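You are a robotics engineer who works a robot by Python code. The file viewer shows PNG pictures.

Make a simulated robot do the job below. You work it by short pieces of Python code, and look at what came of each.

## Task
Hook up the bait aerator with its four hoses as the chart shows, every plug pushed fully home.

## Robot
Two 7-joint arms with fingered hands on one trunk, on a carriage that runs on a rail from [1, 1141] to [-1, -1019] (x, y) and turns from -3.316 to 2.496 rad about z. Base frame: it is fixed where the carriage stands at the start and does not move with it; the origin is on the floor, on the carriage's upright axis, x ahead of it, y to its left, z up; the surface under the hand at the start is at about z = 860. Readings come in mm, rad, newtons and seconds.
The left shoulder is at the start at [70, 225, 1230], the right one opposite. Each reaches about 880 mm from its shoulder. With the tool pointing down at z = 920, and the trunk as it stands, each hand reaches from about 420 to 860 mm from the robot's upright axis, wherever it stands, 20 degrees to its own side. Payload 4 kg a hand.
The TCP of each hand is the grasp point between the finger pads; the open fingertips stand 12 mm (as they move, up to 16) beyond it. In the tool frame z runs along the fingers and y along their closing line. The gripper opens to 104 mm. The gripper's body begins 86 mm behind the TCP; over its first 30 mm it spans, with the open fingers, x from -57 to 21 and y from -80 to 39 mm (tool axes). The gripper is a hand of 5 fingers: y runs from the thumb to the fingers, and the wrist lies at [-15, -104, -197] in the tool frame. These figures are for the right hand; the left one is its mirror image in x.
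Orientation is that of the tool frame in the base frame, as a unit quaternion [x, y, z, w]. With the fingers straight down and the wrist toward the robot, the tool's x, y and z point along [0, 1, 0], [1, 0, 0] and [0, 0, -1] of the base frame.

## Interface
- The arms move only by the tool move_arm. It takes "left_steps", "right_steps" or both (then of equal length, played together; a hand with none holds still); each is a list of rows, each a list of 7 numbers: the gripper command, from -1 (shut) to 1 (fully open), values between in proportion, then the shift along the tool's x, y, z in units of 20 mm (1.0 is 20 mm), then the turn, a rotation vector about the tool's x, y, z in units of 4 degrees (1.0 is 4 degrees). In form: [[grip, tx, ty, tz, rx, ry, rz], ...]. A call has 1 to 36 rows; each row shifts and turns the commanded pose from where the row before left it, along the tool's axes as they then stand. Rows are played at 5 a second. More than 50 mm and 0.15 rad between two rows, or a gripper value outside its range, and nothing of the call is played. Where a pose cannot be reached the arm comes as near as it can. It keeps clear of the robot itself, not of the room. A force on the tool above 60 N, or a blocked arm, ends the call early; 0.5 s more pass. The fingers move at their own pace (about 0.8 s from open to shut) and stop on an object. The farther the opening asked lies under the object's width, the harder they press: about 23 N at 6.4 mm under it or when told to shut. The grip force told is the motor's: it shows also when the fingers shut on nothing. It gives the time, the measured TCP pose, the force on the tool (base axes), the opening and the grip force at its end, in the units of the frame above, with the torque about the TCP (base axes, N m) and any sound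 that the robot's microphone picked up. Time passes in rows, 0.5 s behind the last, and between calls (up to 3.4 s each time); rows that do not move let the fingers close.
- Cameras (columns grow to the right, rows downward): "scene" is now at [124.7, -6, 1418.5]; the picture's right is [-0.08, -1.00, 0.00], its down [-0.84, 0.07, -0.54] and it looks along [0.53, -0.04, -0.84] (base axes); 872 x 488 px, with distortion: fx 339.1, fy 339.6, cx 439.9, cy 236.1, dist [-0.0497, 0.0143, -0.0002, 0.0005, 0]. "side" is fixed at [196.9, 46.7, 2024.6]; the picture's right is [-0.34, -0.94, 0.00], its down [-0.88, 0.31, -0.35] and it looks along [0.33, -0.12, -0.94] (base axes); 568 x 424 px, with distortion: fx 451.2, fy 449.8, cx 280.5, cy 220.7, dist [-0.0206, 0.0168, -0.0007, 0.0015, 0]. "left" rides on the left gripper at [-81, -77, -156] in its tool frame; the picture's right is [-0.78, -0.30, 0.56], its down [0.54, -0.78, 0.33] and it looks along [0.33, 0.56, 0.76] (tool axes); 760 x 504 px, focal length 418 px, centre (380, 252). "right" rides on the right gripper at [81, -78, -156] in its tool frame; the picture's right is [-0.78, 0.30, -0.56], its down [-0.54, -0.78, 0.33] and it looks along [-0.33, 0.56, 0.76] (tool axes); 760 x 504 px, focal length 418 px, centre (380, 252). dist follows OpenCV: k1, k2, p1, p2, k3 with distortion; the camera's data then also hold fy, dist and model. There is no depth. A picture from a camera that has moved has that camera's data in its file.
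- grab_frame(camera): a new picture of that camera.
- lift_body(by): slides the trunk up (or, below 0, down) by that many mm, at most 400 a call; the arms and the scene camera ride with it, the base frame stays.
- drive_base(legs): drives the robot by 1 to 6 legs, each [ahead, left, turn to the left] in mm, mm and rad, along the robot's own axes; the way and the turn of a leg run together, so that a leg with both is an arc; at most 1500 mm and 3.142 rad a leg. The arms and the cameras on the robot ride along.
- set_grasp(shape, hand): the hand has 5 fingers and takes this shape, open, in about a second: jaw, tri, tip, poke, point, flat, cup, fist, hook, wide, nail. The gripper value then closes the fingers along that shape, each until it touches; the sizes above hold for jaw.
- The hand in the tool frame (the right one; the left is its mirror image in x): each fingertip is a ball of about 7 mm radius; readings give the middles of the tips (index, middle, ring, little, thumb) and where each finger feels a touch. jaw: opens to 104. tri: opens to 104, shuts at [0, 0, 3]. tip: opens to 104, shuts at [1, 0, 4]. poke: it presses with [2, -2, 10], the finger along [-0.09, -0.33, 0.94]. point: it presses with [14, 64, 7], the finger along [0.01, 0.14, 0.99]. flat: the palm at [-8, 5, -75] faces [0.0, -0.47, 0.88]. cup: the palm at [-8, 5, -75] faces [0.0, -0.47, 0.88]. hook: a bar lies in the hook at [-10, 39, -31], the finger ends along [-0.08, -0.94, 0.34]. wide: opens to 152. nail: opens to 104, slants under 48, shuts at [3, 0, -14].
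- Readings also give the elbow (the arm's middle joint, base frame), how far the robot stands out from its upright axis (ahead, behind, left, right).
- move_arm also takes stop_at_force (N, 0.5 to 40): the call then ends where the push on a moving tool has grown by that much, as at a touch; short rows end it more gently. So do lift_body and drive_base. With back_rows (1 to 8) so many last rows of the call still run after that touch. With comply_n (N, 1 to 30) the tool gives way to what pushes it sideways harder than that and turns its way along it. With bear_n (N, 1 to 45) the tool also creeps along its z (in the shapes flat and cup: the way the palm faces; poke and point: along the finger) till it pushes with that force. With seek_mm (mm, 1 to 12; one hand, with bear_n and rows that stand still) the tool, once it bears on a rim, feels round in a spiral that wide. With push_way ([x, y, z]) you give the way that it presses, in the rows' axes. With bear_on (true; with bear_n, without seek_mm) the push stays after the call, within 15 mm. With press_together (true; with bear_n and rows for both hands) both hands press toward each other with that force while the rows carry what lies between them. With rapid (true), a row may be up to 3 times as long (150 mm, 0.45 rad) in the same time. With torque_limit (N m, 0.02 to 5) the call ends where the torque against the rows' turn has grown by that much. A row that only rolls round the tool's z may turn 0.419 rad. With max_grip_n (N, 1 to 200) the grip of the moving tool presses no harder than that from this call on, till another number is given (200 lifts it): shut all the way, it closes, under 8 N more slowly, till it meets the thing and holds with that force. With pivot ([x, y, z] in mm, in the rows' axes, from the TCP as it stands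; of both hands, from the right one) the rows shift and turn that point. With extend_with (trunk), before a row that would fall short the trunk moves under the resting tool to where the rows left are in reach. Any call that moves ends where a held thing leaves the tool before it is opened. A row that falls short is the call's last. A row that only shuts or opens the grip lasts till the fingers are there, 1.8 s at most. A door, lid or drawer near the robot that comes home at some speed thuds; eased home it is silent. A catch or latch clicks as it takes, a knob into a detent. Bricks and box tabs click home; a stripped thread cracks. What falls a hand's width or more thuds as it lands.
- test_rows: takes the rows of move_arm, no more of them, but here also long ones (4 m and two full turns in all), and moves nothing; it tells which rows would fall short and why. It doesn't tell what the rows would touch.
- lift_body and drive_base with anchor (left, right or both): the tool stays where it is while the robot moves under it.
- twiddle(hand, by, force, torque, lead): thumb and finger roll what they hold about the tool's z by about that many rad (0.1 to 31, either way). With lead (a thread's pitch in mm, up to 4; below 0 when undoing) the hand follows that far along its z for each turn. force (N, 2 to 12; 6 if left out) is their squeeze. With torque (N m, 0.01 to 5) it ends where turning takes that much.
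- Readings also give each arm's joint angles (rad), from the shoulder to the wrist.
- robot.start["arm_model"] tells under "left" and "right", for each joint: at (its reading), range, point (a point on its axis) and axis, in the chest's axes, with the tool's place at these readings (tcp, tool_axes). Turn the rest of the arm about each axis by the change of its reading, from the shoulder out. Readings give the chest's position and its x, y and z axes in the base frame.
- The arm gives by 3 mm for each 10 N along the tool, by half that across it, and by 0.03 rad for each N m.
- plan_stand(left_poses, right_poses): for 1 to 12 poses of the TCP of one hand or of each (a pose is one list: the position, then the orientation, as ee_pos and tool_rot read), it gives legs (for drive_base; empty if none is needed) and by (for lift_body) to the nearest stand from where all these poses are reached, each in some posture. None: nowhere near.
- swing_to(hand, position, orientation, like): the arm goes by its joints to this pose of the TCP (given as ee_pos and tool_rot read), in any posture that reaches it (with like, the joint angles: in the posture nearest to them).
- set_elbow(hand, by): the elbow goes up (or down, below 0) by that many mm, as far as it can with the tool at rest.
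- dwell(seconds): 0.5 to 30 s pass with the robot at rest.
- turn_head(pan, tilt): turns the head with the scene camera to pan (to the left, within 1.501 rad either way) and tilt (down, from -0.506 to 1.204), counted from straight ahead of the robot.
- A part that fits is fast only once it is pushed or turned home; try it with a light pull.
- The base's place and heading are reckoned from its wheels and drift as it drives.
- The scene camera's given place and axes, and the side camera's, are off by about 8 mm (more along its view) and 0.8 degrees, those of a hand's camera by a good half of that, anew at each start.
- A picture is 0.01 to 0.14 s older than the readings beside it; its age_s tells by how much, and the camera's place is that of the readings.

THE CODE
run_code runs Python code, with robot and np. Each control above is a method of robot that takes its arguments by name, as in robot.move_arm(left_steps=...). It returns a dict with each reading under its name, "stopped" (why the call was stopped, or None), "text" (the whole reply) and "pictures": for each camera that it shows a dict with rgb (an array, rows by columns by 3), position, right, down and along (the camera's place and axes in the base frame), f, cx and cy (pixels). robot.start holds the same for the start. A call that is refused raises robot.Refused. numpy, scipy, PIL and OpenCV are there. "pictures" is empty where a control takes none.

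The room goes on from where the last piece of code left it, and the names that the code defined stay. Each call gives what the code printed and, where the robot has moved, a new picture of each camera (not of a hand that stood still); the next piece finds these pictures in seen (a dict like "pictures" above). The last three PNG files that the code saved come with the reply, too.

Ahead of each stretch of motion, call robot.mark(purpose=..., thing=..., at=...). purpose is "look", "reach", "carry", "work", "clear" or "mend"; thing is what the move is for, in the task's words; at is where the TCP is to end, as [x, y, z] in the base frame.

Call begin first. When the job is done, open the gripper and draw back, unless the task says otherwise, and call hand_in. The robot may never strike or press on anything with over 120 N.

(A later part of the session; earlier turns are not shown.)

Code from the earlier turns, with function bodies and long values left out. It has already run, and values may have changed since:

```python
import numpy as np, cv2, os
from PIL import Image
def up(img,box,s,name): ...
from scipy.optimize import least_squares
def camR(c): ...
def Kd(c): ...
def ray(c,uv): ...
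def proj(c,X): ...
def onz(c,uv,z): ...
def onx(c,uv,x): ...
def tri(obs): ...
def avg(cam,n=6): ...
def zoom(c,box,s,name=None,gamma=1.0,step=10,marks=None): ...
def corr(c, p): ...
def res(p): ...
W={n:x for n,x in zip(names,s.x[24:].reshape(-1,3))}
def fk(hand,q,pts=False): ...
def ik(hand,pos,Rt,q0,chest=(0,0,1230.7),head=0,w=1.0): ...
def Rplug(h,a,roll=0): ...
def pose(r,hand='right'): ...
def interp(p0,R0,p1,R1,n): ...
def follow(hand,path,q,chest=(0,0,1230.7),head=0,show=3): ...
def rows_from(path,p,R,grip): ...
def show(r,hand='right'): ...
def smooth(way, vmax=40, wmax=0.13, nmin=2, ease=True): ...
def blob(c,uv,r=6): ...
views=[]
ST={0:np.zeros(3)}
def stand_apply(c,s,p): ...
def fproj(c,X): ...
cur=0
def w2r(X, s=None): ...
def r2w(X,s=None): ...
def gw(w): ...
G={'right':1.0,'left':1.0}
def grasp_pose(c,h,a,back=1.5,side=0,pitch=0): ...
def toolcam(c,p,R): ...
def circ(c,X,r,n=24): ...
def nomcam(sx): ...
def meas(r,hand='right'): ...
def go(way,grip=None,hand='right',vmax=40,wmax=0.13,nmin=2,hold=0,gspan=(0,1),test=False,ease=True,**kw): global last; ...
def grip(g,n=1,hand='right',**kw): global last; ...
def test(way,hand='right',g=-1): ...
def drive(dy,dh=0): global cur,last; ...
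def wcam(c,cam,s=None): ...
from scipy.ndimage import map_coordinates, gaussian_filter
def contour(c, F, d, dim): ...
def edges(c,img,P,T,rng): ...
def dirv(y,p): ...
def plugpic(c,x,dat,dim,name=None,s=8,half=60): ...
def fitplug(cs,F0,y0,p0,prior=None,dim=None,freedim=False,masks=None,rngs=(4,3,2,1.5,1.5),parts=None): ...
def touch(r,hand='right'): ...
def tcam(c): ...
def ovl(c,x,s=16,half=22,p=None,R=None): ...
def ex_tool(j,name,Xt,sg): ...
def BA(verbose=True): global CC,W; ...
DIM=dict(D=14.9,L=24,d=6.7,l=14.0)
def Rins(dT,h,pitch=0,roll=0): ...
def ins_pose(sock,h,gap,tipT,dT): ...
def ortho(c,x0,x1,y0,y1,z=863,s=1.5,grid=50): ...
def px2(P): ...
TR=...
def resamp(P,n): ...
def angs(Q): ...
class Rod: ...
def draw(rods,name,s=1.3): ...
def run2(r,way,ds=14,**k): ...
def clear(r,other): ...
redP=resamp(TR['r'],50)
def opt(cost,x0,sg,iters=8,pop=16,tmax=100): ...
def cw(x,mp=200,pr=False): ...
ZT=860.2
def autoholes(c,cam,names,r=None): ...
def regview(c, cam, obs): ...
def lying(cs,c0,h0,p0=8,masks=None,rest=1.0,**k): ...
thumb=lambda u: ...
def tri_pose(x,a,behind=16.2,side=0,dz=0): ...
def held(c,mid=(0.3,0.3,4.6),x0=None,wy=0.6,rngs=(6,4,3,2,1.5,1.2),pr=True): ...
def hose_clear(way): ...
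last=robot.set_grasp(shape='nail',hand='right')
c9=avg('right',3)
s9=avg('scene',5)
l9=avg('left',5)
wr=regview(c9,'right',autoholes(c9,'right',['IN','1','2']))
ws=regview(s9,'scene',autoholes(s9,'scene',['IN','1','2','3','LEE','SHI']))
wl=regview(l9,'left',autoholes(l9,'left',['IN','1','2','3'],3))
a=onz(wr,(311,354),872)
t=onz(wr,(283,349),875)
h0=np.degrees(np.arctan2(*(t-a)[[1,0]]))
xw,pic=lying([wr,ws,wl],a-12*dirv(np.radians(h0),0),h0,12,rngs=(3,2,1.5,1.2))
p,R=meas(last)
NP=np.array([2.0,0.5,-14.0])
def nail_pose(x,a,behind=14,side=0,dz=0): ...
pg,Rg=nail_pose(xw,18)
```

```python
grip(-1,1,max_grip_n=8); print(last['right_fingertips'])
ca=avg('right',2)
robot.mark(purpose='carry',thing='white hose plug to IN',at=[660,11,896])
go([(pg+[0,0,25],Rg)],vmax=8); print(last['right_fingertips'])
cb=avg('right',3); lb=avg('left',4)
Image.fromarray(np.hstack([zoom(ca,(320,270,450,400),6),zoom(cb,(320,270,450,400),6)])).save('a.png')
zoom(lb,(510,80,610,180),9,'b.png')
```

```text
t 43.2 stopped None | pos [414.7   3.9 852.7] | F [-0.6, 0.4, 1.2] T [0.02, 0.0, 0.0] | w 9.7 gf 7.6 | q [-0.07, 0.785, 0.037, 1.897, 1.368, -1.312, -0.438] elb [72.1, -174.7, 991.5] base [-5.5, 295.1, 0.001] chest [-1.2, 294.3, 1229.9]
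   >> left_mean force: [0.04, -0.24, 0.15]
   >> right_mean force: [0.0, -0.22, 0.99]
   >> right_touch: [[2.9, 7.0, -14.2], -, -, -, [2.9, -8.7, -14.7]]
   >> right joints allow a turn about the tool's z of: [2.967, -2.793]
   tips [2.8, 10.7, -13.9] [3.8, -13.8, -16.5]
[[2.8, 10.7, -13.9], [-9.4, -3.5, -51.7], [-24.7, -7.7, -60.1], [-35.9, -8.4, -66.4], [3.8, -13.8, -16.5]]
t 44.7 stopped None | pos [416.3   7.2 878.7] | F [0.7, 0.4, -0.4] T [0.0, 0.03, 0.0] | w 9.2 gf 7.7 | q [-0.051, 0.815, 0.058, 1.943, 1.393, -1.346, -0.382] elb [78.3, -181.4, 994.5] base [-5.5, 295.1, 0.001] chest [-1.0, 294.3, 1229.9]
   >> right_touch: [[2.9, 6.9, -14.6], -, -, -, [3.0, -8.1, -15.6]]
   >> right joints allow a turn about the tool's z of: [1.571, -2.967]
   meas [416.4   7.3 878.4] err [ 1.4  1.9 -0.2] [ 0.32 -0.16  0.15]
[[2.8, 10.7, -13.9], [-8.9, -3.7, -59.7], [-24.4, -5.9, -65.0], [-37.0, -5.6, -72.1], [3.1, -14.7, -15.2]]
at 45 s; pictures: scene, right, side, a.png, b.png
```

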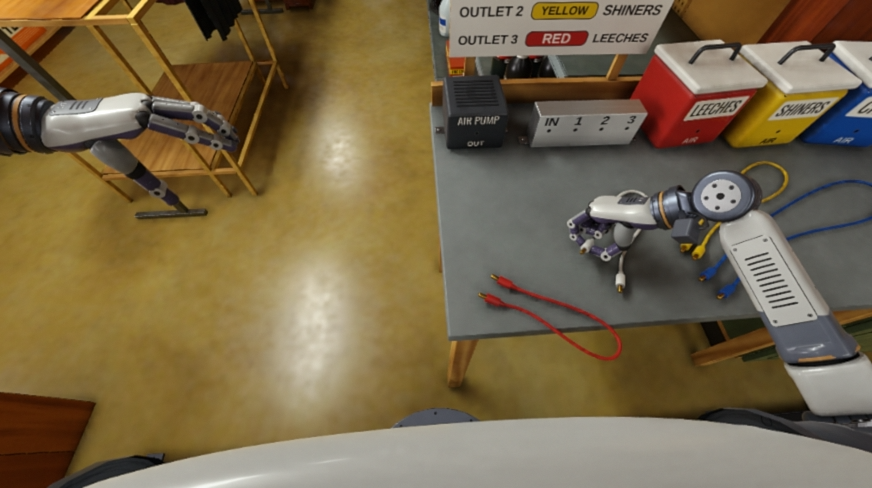

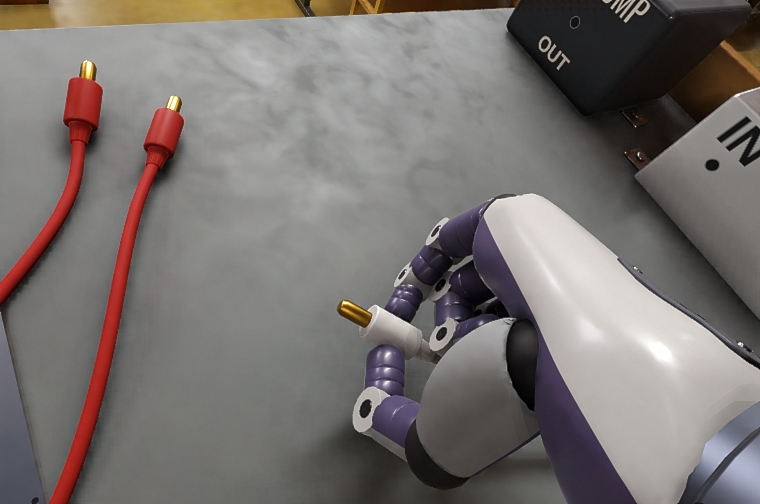

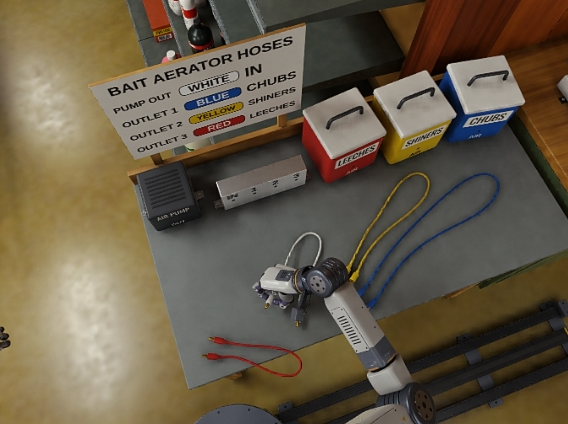

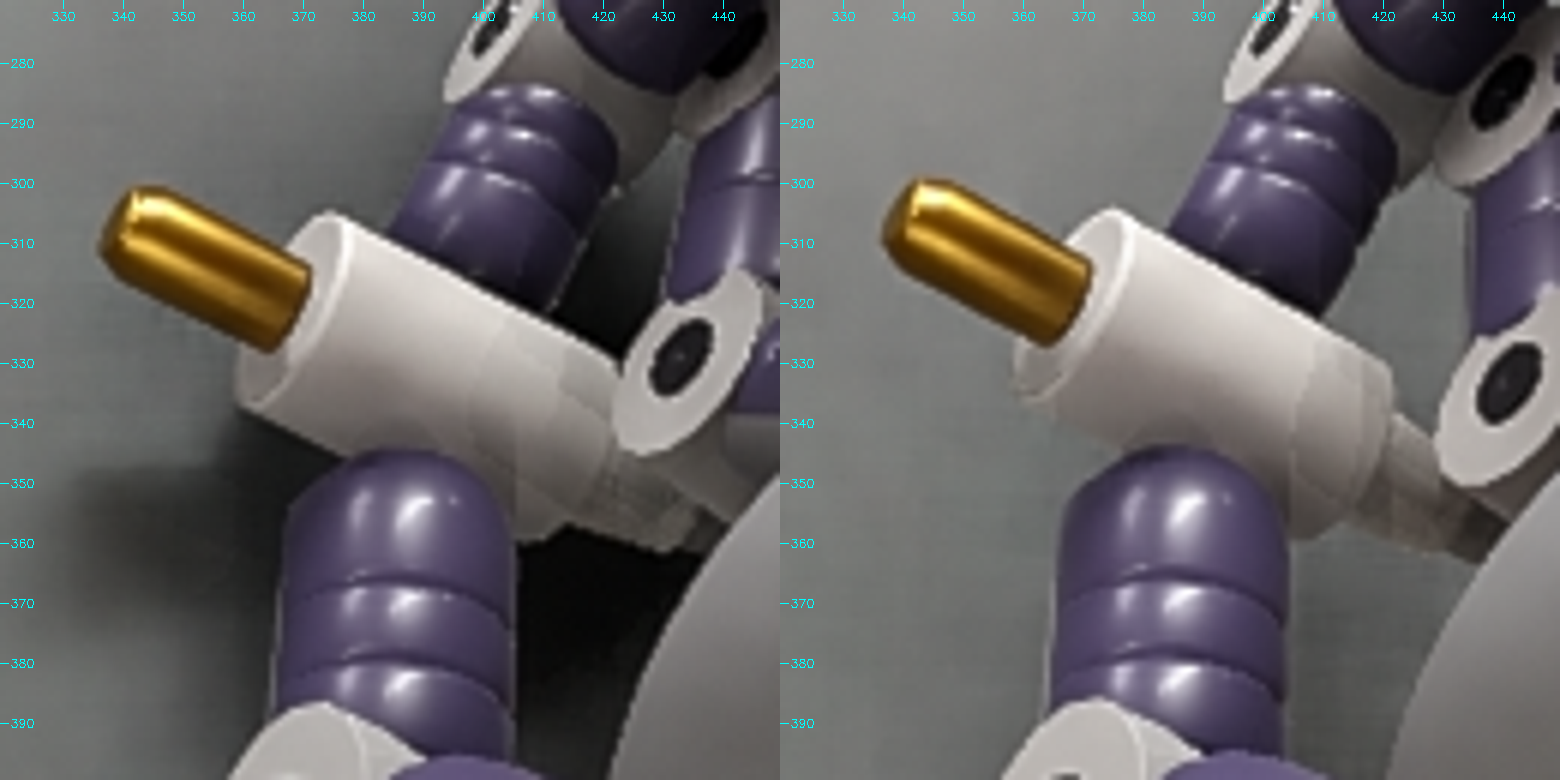

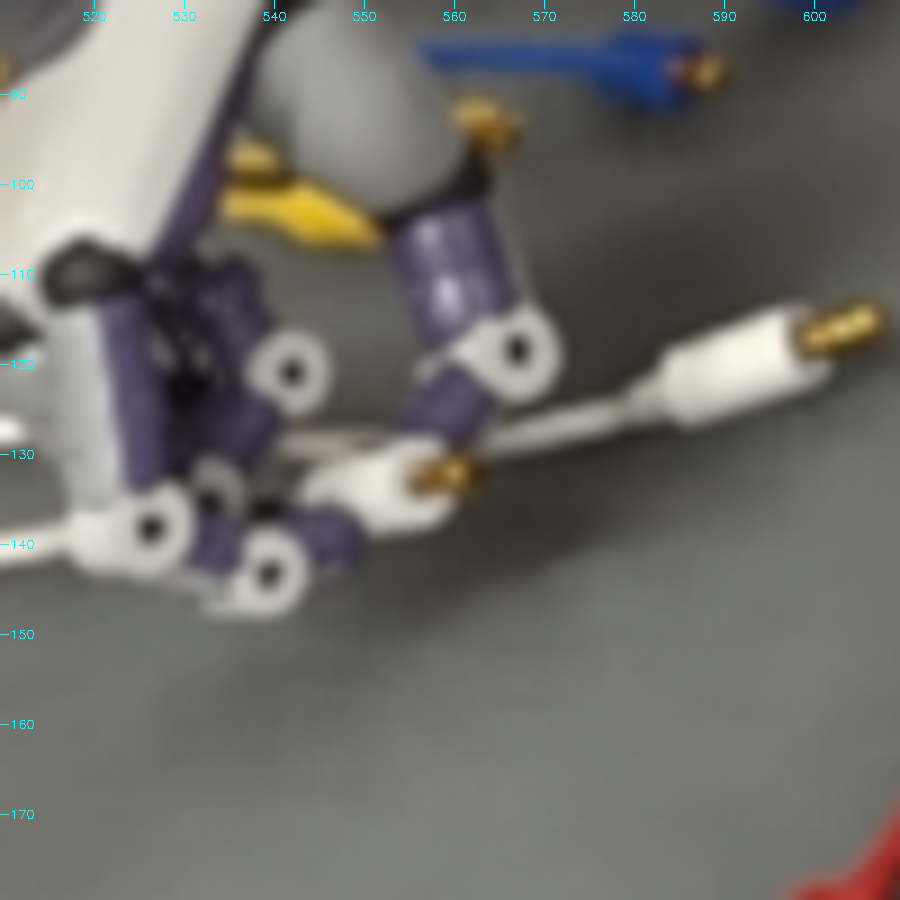

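```python
def held(c,mid=(2.9,-0.6,-15.5),x0=None,wy=0.6,rngs=(6,4,3,2,1.5,1.2),pr=True):
    tc=tcam(c); mid=np.array(mid,float)
    def prior(x):
        d=dirv(*x[3:5]); v=mid-x[:3]; v-=(v@d)*d; return np.r_[v/wy,x[3]/0.1]
    mask=lambda u:((u[:,0]-385)**2+(u[:,1]-363)**2>23**2)&((u[:,0]-438)**2+(u[:,1]-333)**2>17**2)
    if x0 is None: x0=np.r_[mid+14*dirv(0,.1),0,.1]
    x,dat,dm=fitplug([tc],x0[:3],x0[3],x0[4],prior=prior,masks=[mask],rngs=rngs)
    d=dirv(*x[3:5]); tip=x[:3]+DIM['l']*d
    if pr: print('held: face',x[:3],'yaw,tilt',np.degrees(x[3:5]),'tip',tip,'tip px',fproj(tc,tip)[0])
    return x,tip,d,plugpic(tc,x,dat[0],dm)
xh,tipT,dT,pic0=held(ca); xh,tipT,dT,pic=held(cb); Image.fromarray(np.vstack([pic0,pic])).save('a.png')
sdb=avg('side',4)
Image.fromarray(ortho(wr,250,600,-320,260,z=866)).save('b.png')
Image.fromarray(np.hstack([ortho(ws,200,760,-320,280),ortho(wcam(sdb,'side'),200,760,-320,280)])).save('b.png')
```

```text
held: face [ 16.6   -0.63 -14.13] yaw,tilt [-1.45  5.77] tip [ 30.53  -0.98 -12.72] tip px [338.19 305.46]
held: face [ 15.68   0.98 -11.61] yaw,tilt [ 3.2  11.02] tip [29.4   1.75 -8.93] tip px [338.28 303.4 ]
at 45 s; pictures: a.png, b.png
```

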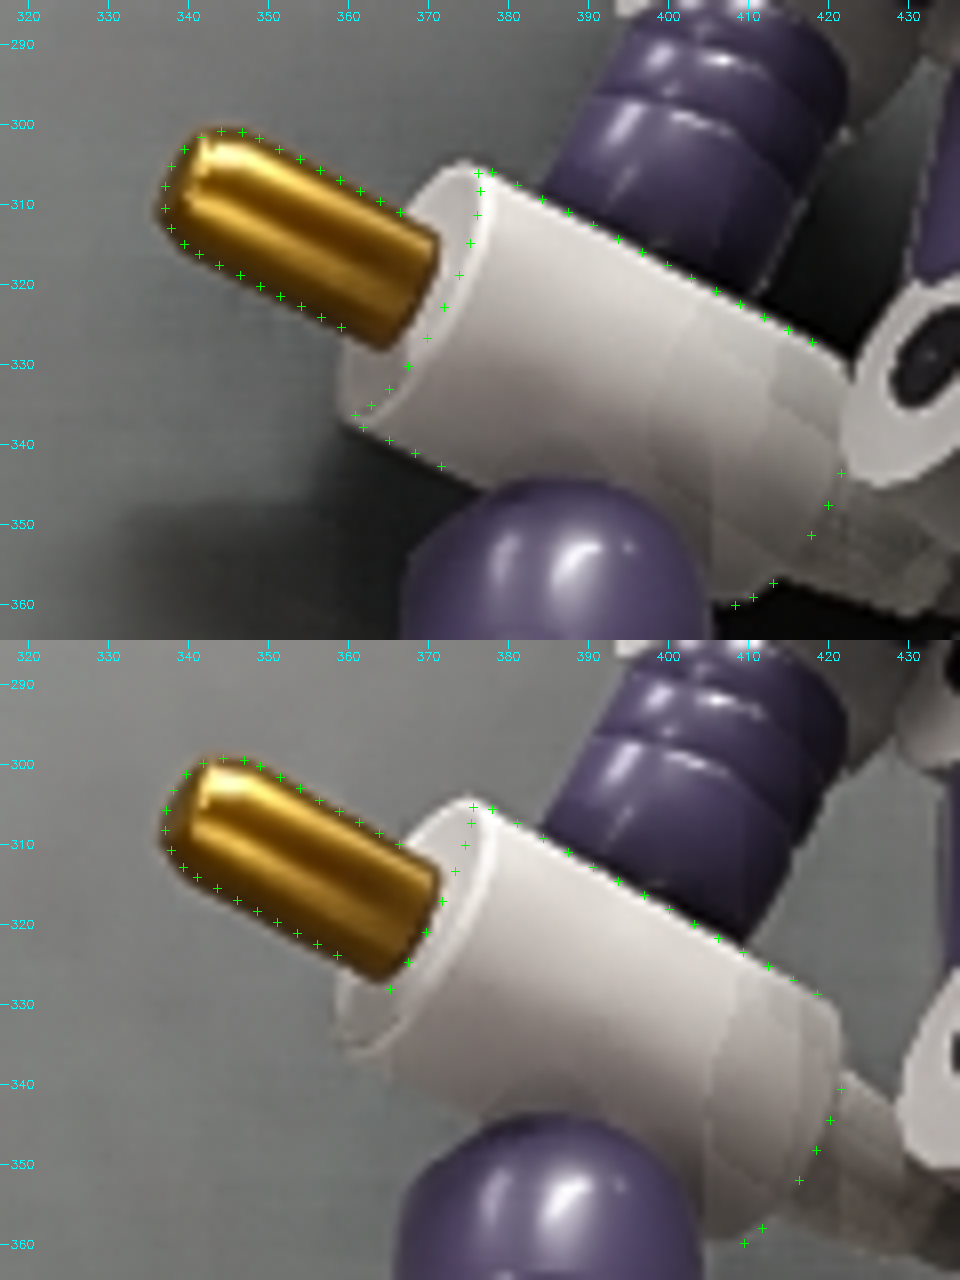

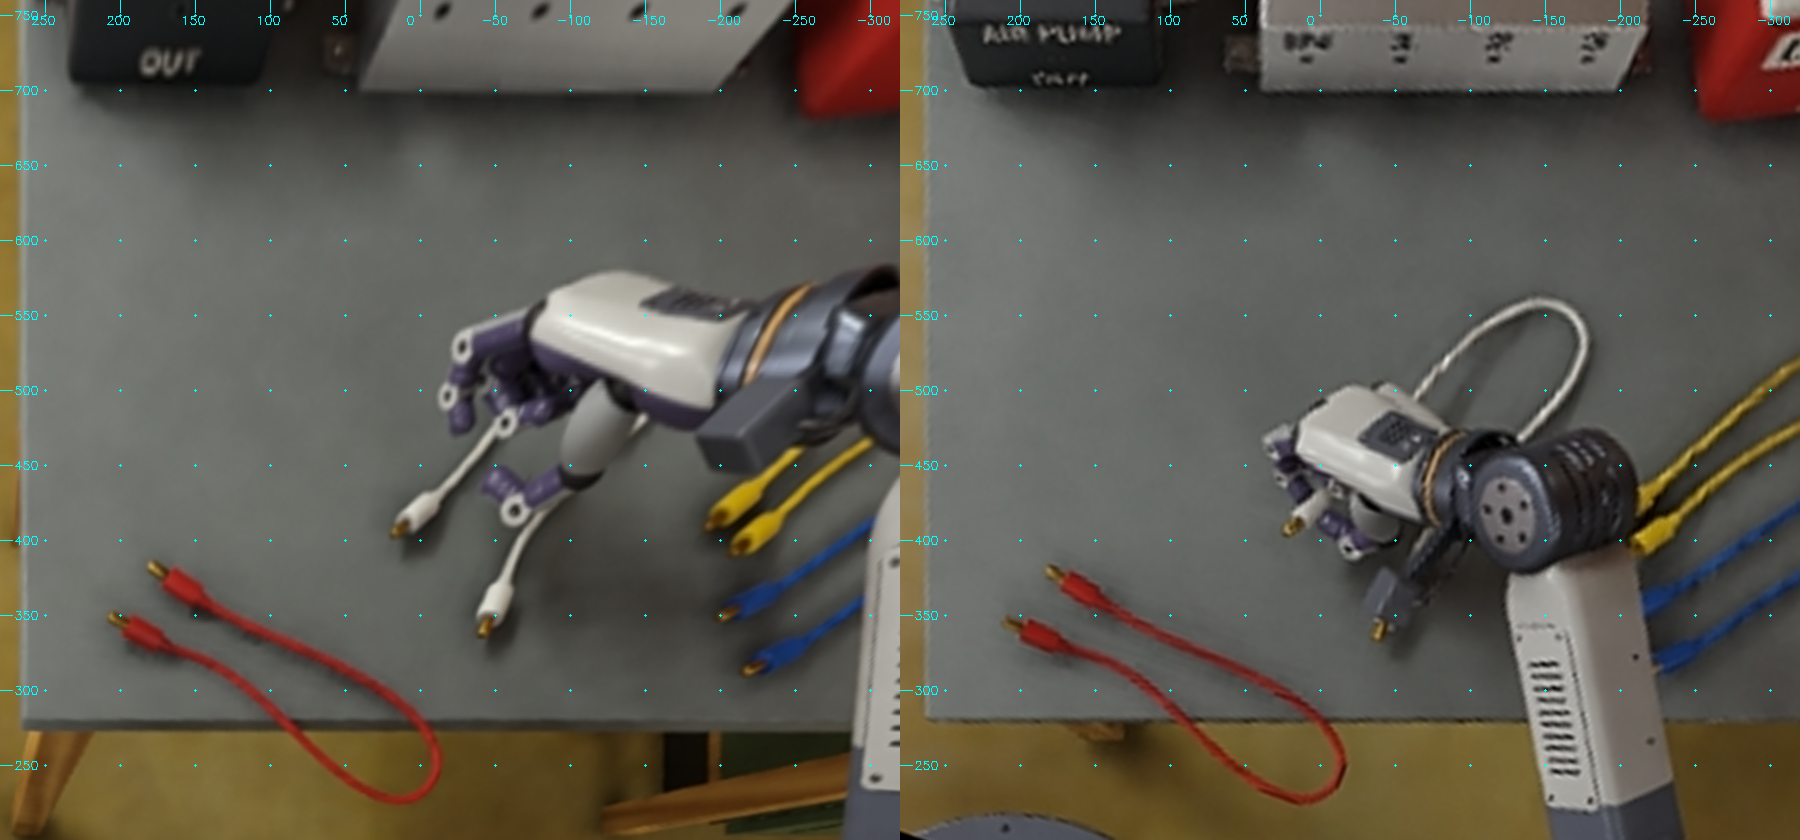

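```python
TR['wnow']=px2([(414,515),(440,492),(490,430),(540,370),(590,325),(630,302),(665,305),(684,335),(675,380),(640,425),(590,465),(545,505),(518,545),(503,585),(494,608)])
yelP=np.vstack([resamp(px2([(705,527),(735,503),(800,440),(880,375),(950,327)]),20),resamp(px2([(715,618),(750,600),(860,533),(940,484)]),10)])
def cw(x,mp=200,pr=False):
    way=[tuple(x[0:3]),tuple(x[3:6]),tuple(x[6:9]),(655,11,0),(688,11,0)]
    r=run2(Rod(TR['w'],TR['wnow'],K=1e7,mp=mp),way,ds=20); cr,cy=clear(r,redP),clear(r,yelP)
    L=np.linalg.norm(np.diff(np.array([(415,5)]+[w[:2] for w in way]),axis=0),axis=1).sum()
    if pr: print(mp,r.rep(),'clear',round(cr),round(cy),'len',round(L)); return r
    return np.abs(r.M).max()+0.15*max(0,30-cr)+0.25*max(0,15-cy)+L/300+max(0,max(x[0],x[3],x[6])-640)
for x0 in ([470,20,100,520,0,50,560,-15,0],[440,40,90,480,50,35,560,0,-5],[520,-20,110,590,-40,60,600,-30,0]):
    b=opt(cw,x0,[25,25,15]*3,iters=7,tmax=35); print(b[0],b[1].round(0))
    for mp in (120,200,300): r=cw(b[1],mp,True)
```

```text
7.755348842308034 [515.  24. 130. 520. -13.  50. 578.  31.  24.]
120 free plug [512. 141.] heading 80 | bend at held plug max 5.6 end 3.5 /m clear 65 10 len 324
200 free plug [428. 102.] heading 109 | bend at held plug max 6.7 end 5.2 /m clear 61 18 len 324
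300 free plug [382.  50.] heading 128 | bend at held plug max 8.4 end 6.6 /m clear 42 31 len 324
12.189187924228897 [438.  18.  70. 455.  84.  49. 519. -23.   8.]
120 free plug [470. 145.] heading 92 | bend at held plug max 6.1 end 2.9 /m clear 2 19 len 393
200 free plug [380.  96.] heading 122 | bend at held plug max 6.9 end 3.7 /m clear 3 22 len 393
300 free plug [335.  54.] heading 140 | bend at held plug max 7.8 end 3.6 /m clear 4 11 len 393
7.129077812175631 [541.  25. 145. 609. -84.  75. 608. -11.  -4.]
120 free plug [684.  49.] heading 8 | bend at held plug max 5.5 end 0.7 /m clear 66 20 len 413
200 free plug [663.  80.] heading 23 | bend at held plug max 5.8 end 1.6 /m clear 65 22 len 413
300 free plug [611. 114.] heading 47 | bend at held plug max 7.1 end 3.2 /m clear 63 26 len 413
at 45 s; pictures: none, as the robot has not moved
```

```python
xb=np.array([528,24,135,560,-40,62,595,-5,8.])
for mp in (120,200,300): r=cw(xb,mp,True)
def carry_pose(x,y,h,z=908,tilt=6):
    R=Rplug(h-np.degrees(ST[cur][2]),tilt); return w2r([x,y,z])-R@[2.9,-0.6,-15.5],R
robot.mark(purpose='carry',thing='white hose plug to IN',at=[660,11,894])
go([carry_pose(470,16,134,905,14),carry_pose(525,22,131,908,12),carry_pose(548,-5,100,908,10),carry_pose(560,-38,62,908,9)],vmax=22,wmax=0.09)
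cc_=avg('right',2); Image.fromarray(np.hstack([zoom(cb,(320,270,450,400),6),zoom(cc_,(320,270,450,400),6)])).save('a.png')
```

```text
120 free plug [598. 128.] heading 52 | bend at held plug max 5.8 end 2.6 /m clear 66 19 len 331
200 free plug [520. 132.] heading 78 | bend at held plug max 7.4 end 4.3 /m clear 65 26 len 331
300 free plug [442.  93.] heading 106 | bend at held plug max 9.6 end 6.3 /m clear 63 36 len 331
t 49.4 stopped None | pos [560.4 -37.6 892.6] | F [-0.4, -0.3, -0.6] T [0.02, 0.02, 0.02] | w 9.2 gf 8.2 | q [0.267, 0.541, -0.117, 1.899, 0.288, -1.48, 0.771] elb [166.5, -102.9, 953.2] base [-5.5, 295.1, 0.001] chest [0.0, 292.5, 1230.1]
   >> right_touch: [[3.3, 6.4, -14.4], -, -, -, [2.9, -7.8, -15.2]]
   >> right joints allow a turn about the tool's z of: [3.316, -3.665]
   meas [561.4 -37.1 892.2] err [0.4 1.2 0. ] [0.04 0.27 0.05]
at 50 s; pictures: scene, right, side, a.png
```

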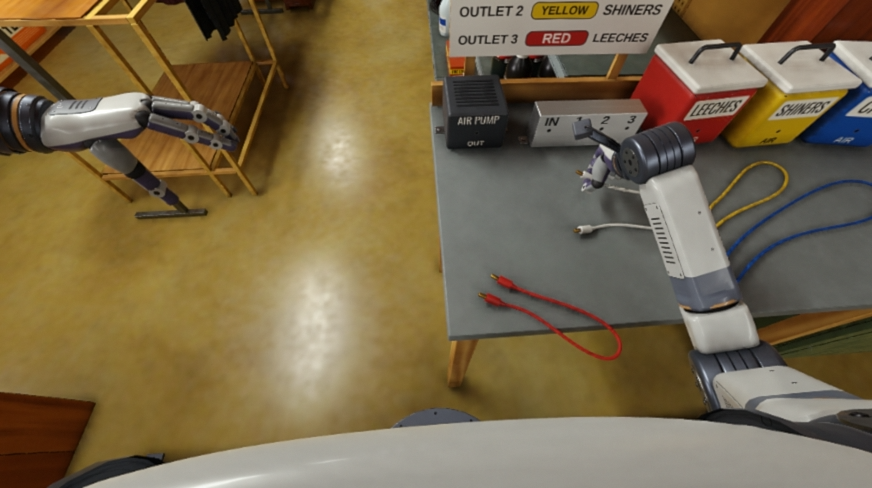

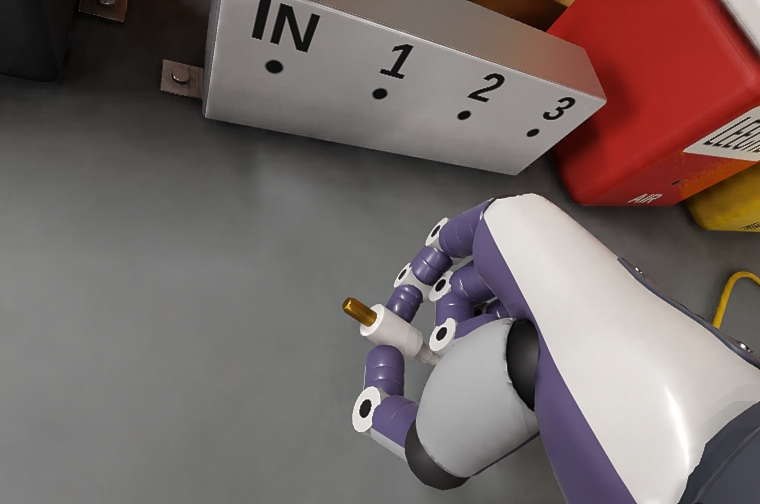

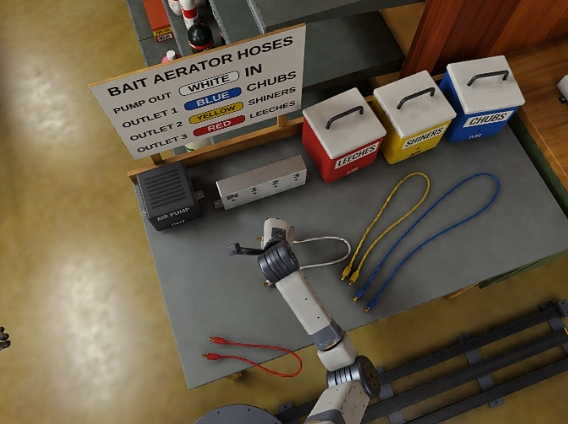

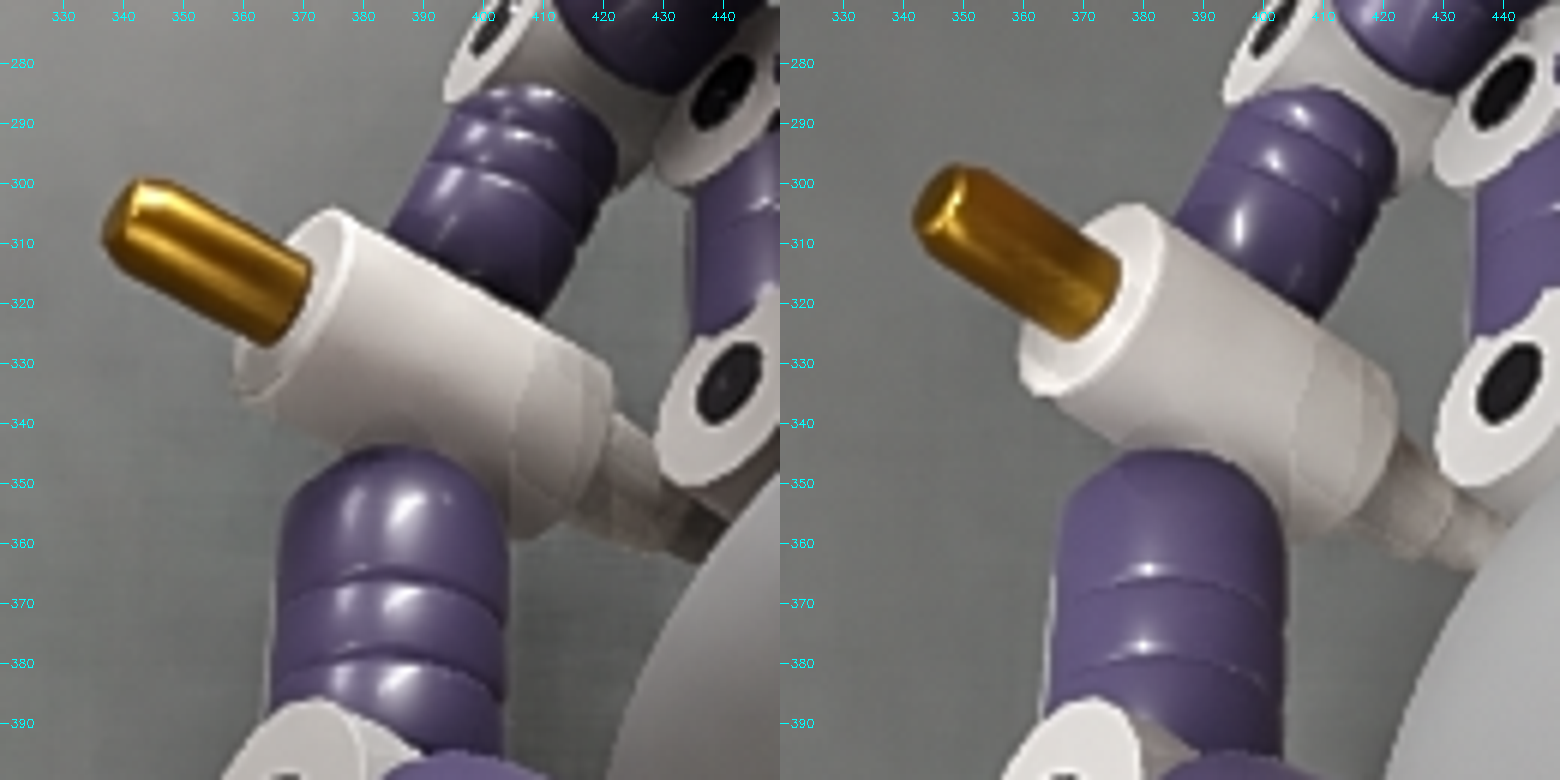

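```python
def contour(c,F,d,dim):
    o=np.array(c['position']); R_,r_,L,l=dim['D']/2,dim['d']/2,dim['L'],dim['l']; ch=0.35
    v=o-F; w=v-(v@d)*d; dist=np.linalg.norm(w); e1=w/dist; e2=np.cross(d,e1); P=[];T=[];I=[]
    for rad,s0,s1,n,pid in [(R_,-L+1.5,-1.5,14,0),(r_,3.5,l-2.5,8,1)]:
        ca=rad/dist; sa=np.sqrt(1-ca*ca)
        for sg in (1,-1):
            for s in np.linspace(s0,s1,n): P.append(F+s*d+rad*(ca*e1+sg*sa*e2));T.append(d);I.append(pid)
    def arc(s,rad,ts,pid):
        for t in ts: P.append(F+s*d+rad*(np.cos(t)*e1+np.sin(t)*e2));T.append(-np.sin(t)*e1+np.cos(t)*e2);I.append(pid)
    arc(-0.6,R_,np.linspace(-1.2,1.2,11),2); arc(-L+ch,R_-ch/2,np.linspace(-1.2,1.2,11),3)
    arc(-ch,R_-ch/2,np.r_[np.linspace(1.75,2.45,5),-np.linspace(1.75,2.45,5)],5)
    arc(0,r_,np.linspace(-1.1,1.1,9),6)
    C=F+l*d; n=(o-C)/np.linalg.norm(o-C); a=d-(d@n)*n; a/=np.linalg.norm(a); b=np.cross(n,a)
    for t in np.linspace(-1.2,1.2,9):
        m=np.cos(t)*a+np.sin(t)*b; mr=m-(m@d)*d; mr/=np.linalg.norm(mr)+1e-9
        cand=[F+l*d+(r_-1.2)*mr,F+(l-1.7)*d+r_*mr]
        P.append(max(cand,key=lambda q:q@m));T.append(-np.sin(t)*a+np.cos(t)*b);I.append(4)
    return np.array(P),np.array(T),np.array(I)
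def fitplug(cs,F0,y0,p0,prior=None,dim=None,freedim=False,masks=None,rngs=(4,3,2,1.5,1.5),parts=(0,1,3,4,5,6)):
    dim=dict(DIM if dim is None else dim); ims=[gaussian_filter(c['rgb'].astype(float),(.5,.5,0)) for c in cs]
    brs=[np.repeat((120*(im[...,0]-im[...,2])/(im[...,0]+im[...,2]+25))[...,None],3,2) for im in ims]
    x=np.r_[F0,y0,p0]; ks=['D','L','d','l']
    if freedim: x=np.r_[x,[dim[k] for k in ks]]
    dm=lambda x: dict(zip(ks,x[5:])) if freedim else dim
    for rng in rngs:
        dat=[]
        for j,(c,im,br) in enumerate(zip(cs,ims,brs)):
            d=dirv(*x[3:5]); P,T,I=contour(c,x[:3],d,dm(x)); E,n,Sg=edges(c,im,P,T,rng)
            m=(I==1)|(I==4); E[m],_,Sg[m]=edges(c,br,P[m],T[m],rng)
            v=c['position']-x[:3]; far=np.linalg.norm(v)>420; cs_=v@d/np.linalg.norm(v)
            ok=(Sg>10)&np.isin(I,parts)
            if cs_<0.03: ok&=(I!=5)&(I!=6)
            if cs_<0.03 and 5 in parts: ok|=(I==2)&(Sg>10)
            if far: ok&=(I!=6)&(I!=3)
            if masks and masks[j] is not None: ok&=masks[j](fproj(c,P))
            dat.append((E,n,ok,0.8 if far else 0.5))
        def f(x):
            r=[]
            for c,(E,n,ok,sg) in zip(cs,dat):
                P,T,I=contour(c,x[:3],dirv(*x[3:5]),dm(x)); r.append((((fproj(c,P)-E)*n).sum(1)/sg)[ok])
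            if prior: r.append(prior(x))
            return np.concatenate(r)
        x=least_squares(f,x,loss='soft_l1',x_scale=np.r_[1,1,1,.05,.05,np.ones(len(x)-5)]).x
    return x,dat,dm(x)
DIM=dict(D=14.9,L=24,d=6.7,l=13.8)
x,dat,dm=fitplug([wr],xw[:3],xw[3],xw[4],prior=lambda x:np.array([(x[2]-871.6)/.05,(x[4]-np.radians(11.4))/.002]),freedim=True,rngs=(2,1.5,1.2)); print(dm,x[:3],np.degrees(x[3:5]))
pics=[plugpic(wr,x,dat[0],dm)]
DIM={k:float(v) for k,v in dm.items()}
for c in (ca,cb,cc_):
    xh,tipT,dT,pic=held(c,mid=(3,-0.6,-15),wy=0.3,x0=np.r_[17,-.6,-15,0,0.0]); pics.append(pic)
Image.fromarray(np.vstack([np.hstack(pics[:2]),np.hstack(pics[2:])])).save('a.png')
```

```text
{'D': np.float64(15.056749629399324), 'L': np.float64(23.8111302156903), 'd': np.float64(6.621950597757205), 'l': np.float64(13.511385722047198)} [407.33  13.52 871.6 ] [131.66  11.42]
held: face [ 16.45  -0.76 -14.4 ] yaw,tilt [-1.73  4.7 ] tip [ 29.91  -1.17 -13.29] tip px [339.91 306.28]
held: face [ 16.69  -0.55 -14.53] yaw,tilt [-0.52  3.24] tip [ 30.17  -0.67 -13.76] tip px [340.37 304.67]
held: face [ 16.29  -0.48 -16.65] yaw,tilt [-0.99 -5.47] tip [ 29.74  -0.72 -17.94] tip px [346.23 302.85]
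at 50 s; pictures: a.png
```

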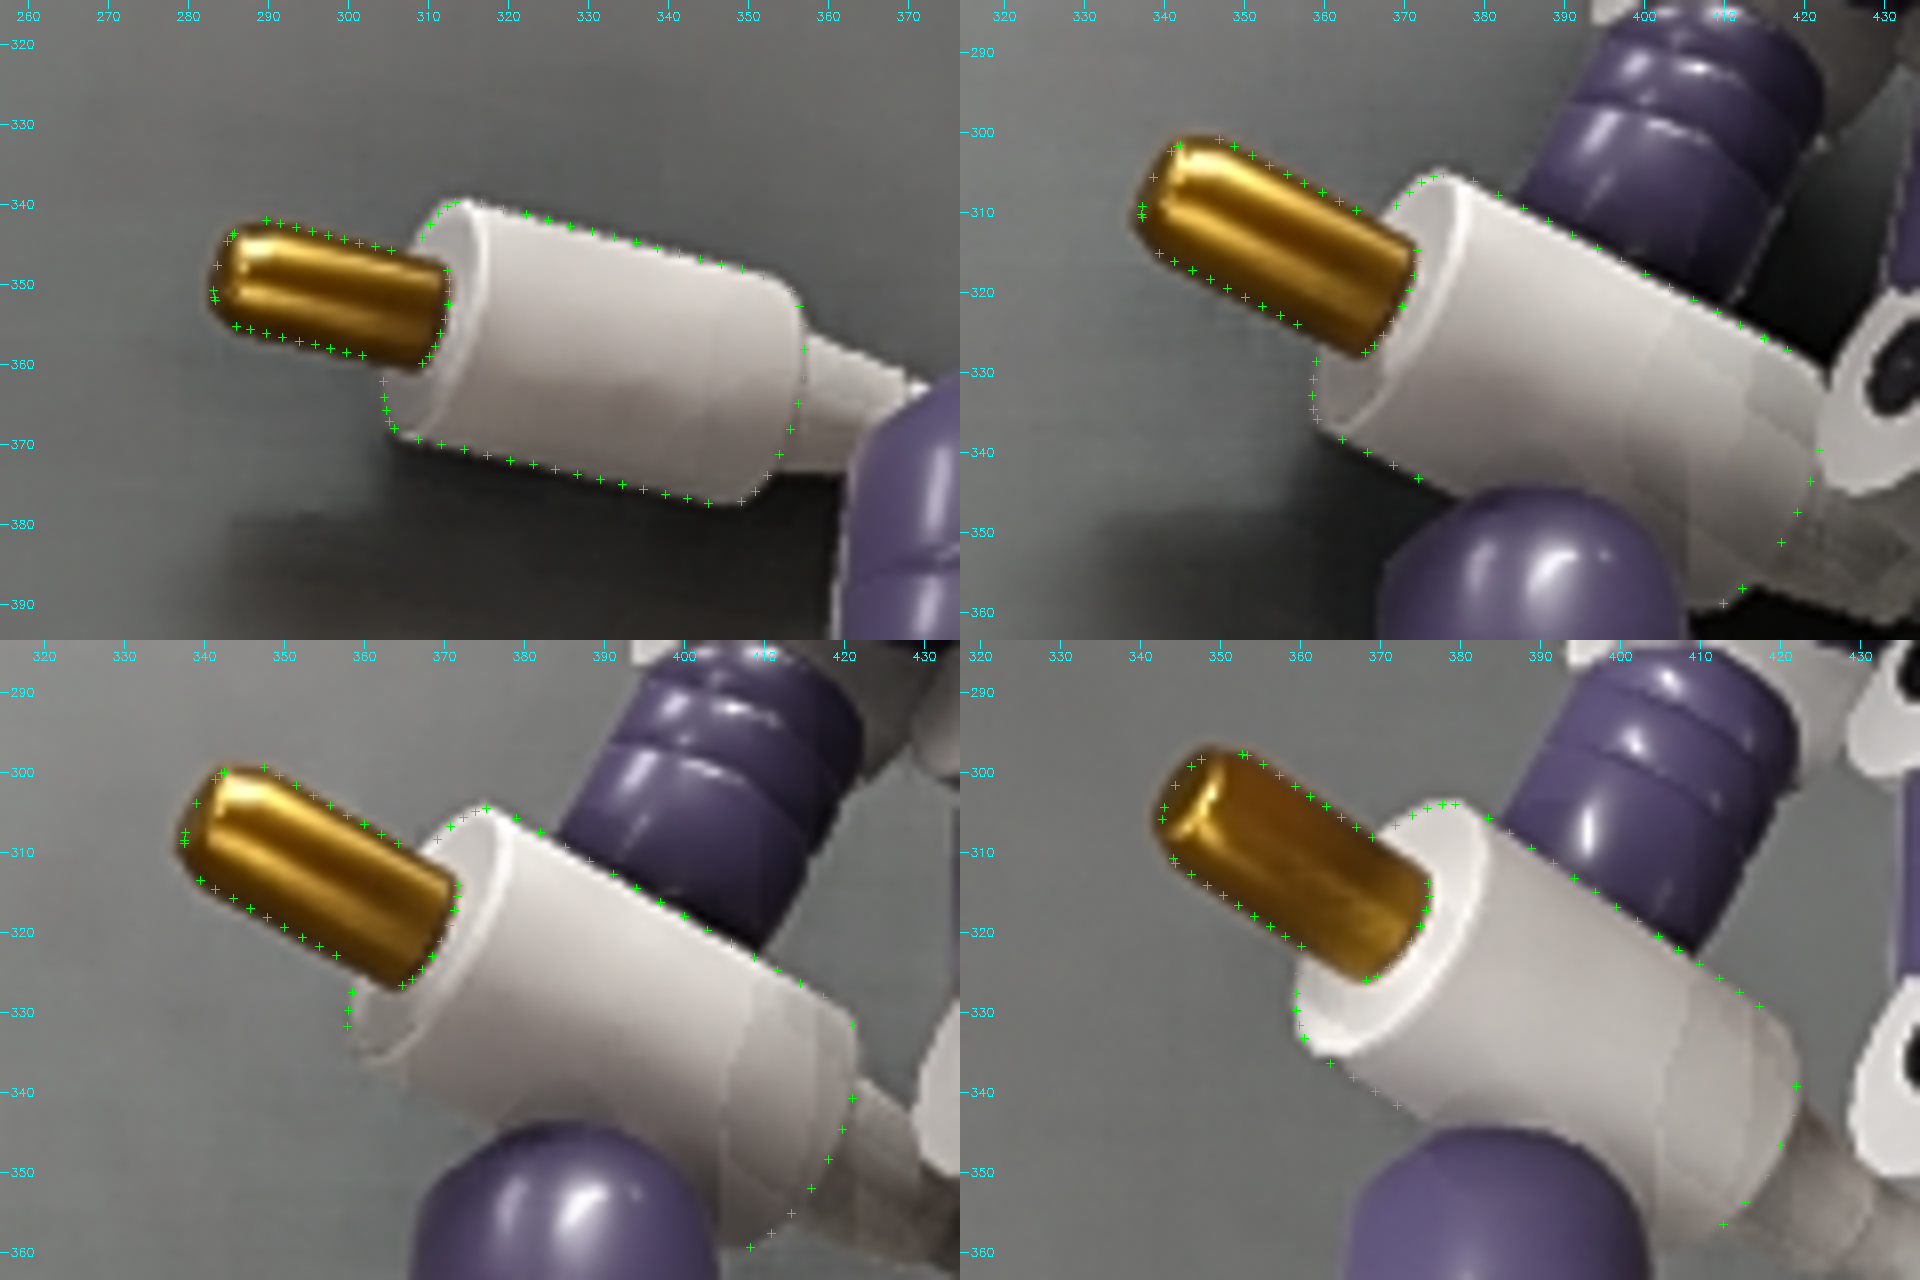

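```python
DIM=dict(D=15.0,L=23.9,d=6.65,l=13.7)
views.append(dict(cam='right',c=cc_,obs=autoholes(cc_,'right',['IN','1','2','3']),stand=cur))
views.append(dict(cam='right',c=cb,obs={'IN':blob(cb,(712,165),12),'OUT':blob(cb,(575,22),7)},stand=cur))
BA()
xh,tipT,dT,pic=held(cc_,mid=(3,-0.6,-15),wy=0.3,x0=xh)
def tip_pose(sock,h,gap,tipT,tilt,dy=0,dz=0,yawT=0):
    R=Rplug(h-np.degrees(ST[cur][2])+yawT,tilt); n=dirv(np.radians(h),0)
    return w2r(W[sock]-gap*n+dy*np.cross([0,0,1],n)+[0,0,dz])-R@tipT,R
pi,Ri=tip_pose('IN',0,10,tipT,7); print(pi)
robot.mark(purpose='carry',thing='white hose plug to IN',at=pi.tolist())
go([carry_pose(595,-5,8,905,8),(pi+[-20,0,0],Ri),(pi,Ri)],vmax=18,wmax=0.09,max_grip_n=11)
def look_held(x0,**k):
    c=avg('right',3); x,tip,d,pic=held(c,mid=(3,-0.6,-15),wy=0.3,x0=x0,**k); return c,x,tip,d,pic
cd,xh,tipT,dT,pic=look_held(xh); Image.fromarray(pic).save('a.png'); ld=avg('left',5); zoom(ld,(360,120,470,210),10,'b.png')
```

```text
right {'IN': [2.5, 2.3], '1': [2.0, 1.9], '2': [1.7, 1.6], '3': [1.5, 1.4]}
scene [-5.12 -0.71  8.18] [-0.46 -0.05 -0.68]
side [-0.27 -0.53  3.64] [ 0.15 -0.34  0.3 ]
left [-2.94 -2.31 -5.09] [-0.25  0.09  0.2 ]
right [-1.04 -7.5  -4.54] [-0.12  0.22 -0.09]
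stands {0: [0.0, 0.0, 0.0], 1: [-0.08, -0.11, -0.02]}
right rms 0.06 max 0.09 [-0.1   0.4  -0.34] [-0.03  0.03  0.03]
scene rms 0.23 max 0.64 [ 0.01 -0.08 -0.09] [-0.01  0.02 -0.02]
left rms 0.17 max 0.26 [-0.15  0.23  0.02] [-0.04 -0.05 -0.01]
right rms 0.04 max 0.05 [ 0.12  0.12 -0.18] [-0.02  0.03  0.  ]
right rms 0.03 max 0.04 [-0.54 -0.35 -0.08] [ 0.02 -0.05  0.  ]
right rms 0.11 max 0.12 [ 0.14  0.11 -0.25] [-0.04  0.03 -0.04]
known [[-2.3, 0.8], [1.0, -5.2], [-0.3, -1.3], [2.0, 0.7], [-0.1, -1.1], [-0.5, -0.3], [-0.1, 0.4], [-0.5, -0.5]]
extra [[0.1, -0.1, 0.4], [0.4, -0.0, -0.5, 0.2, -0.3]]
{'OUT': [700.5, 170.7, 909.2], 'IN': [700.5, 10.9, 909.2], '1': [700.5, -49.0, 909.2], '2': [700.4, -109.0, 909.2], '3': [700.3, -169.0, 909.2], 'LEE': [684.9, -331.4, 908.5], 'SHI': [675.2, -524.6, 908.6], 'CHU': [667.3, -712.4, 908.6]}
held: face [ 16.32  -0.67 -16.68] yaw,tilt [-1.16 -5.64] tip [ 29.95  -0.95 -18.03] tip px [346.05 302.77]
[663.16  10.31 887.62]
t 53.5 stopped None | pos [663.6  12.3 885.4] | F [0.8, 0.4, -0.4] T [-0.03, -0.04, 0.04] | w 7.4 gf 11.0 | q [0.766, 0.054, -0.237, 1.154, -0.466, -1.848, 1.606] elb [318.7, 57.2, 1001.0] base [-5.5, 295.1, 0.001] chest [0.0, 292.5, 1230.1]
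   >> right_touch: [[4.4, 6.0, -14.3], -, -, -, [2.8, -8.4, -15.4]]
   >> right joints allow a turn about the tool's z of: [0.873, -3.491]
   meas [663.7  12.5 885.6] err [ 0.6  2.2 -2. ] [0.33 0.02 0.25]
held: face [ 15.7   -1.43 -17.59] yaw,tilt [-4.79 -9.71] tip [ 29.16  -2.56 -19.9 ] tip px [348.61 306.04]
at 54 s; pictures: scene, right, side, a.png, b.png
```

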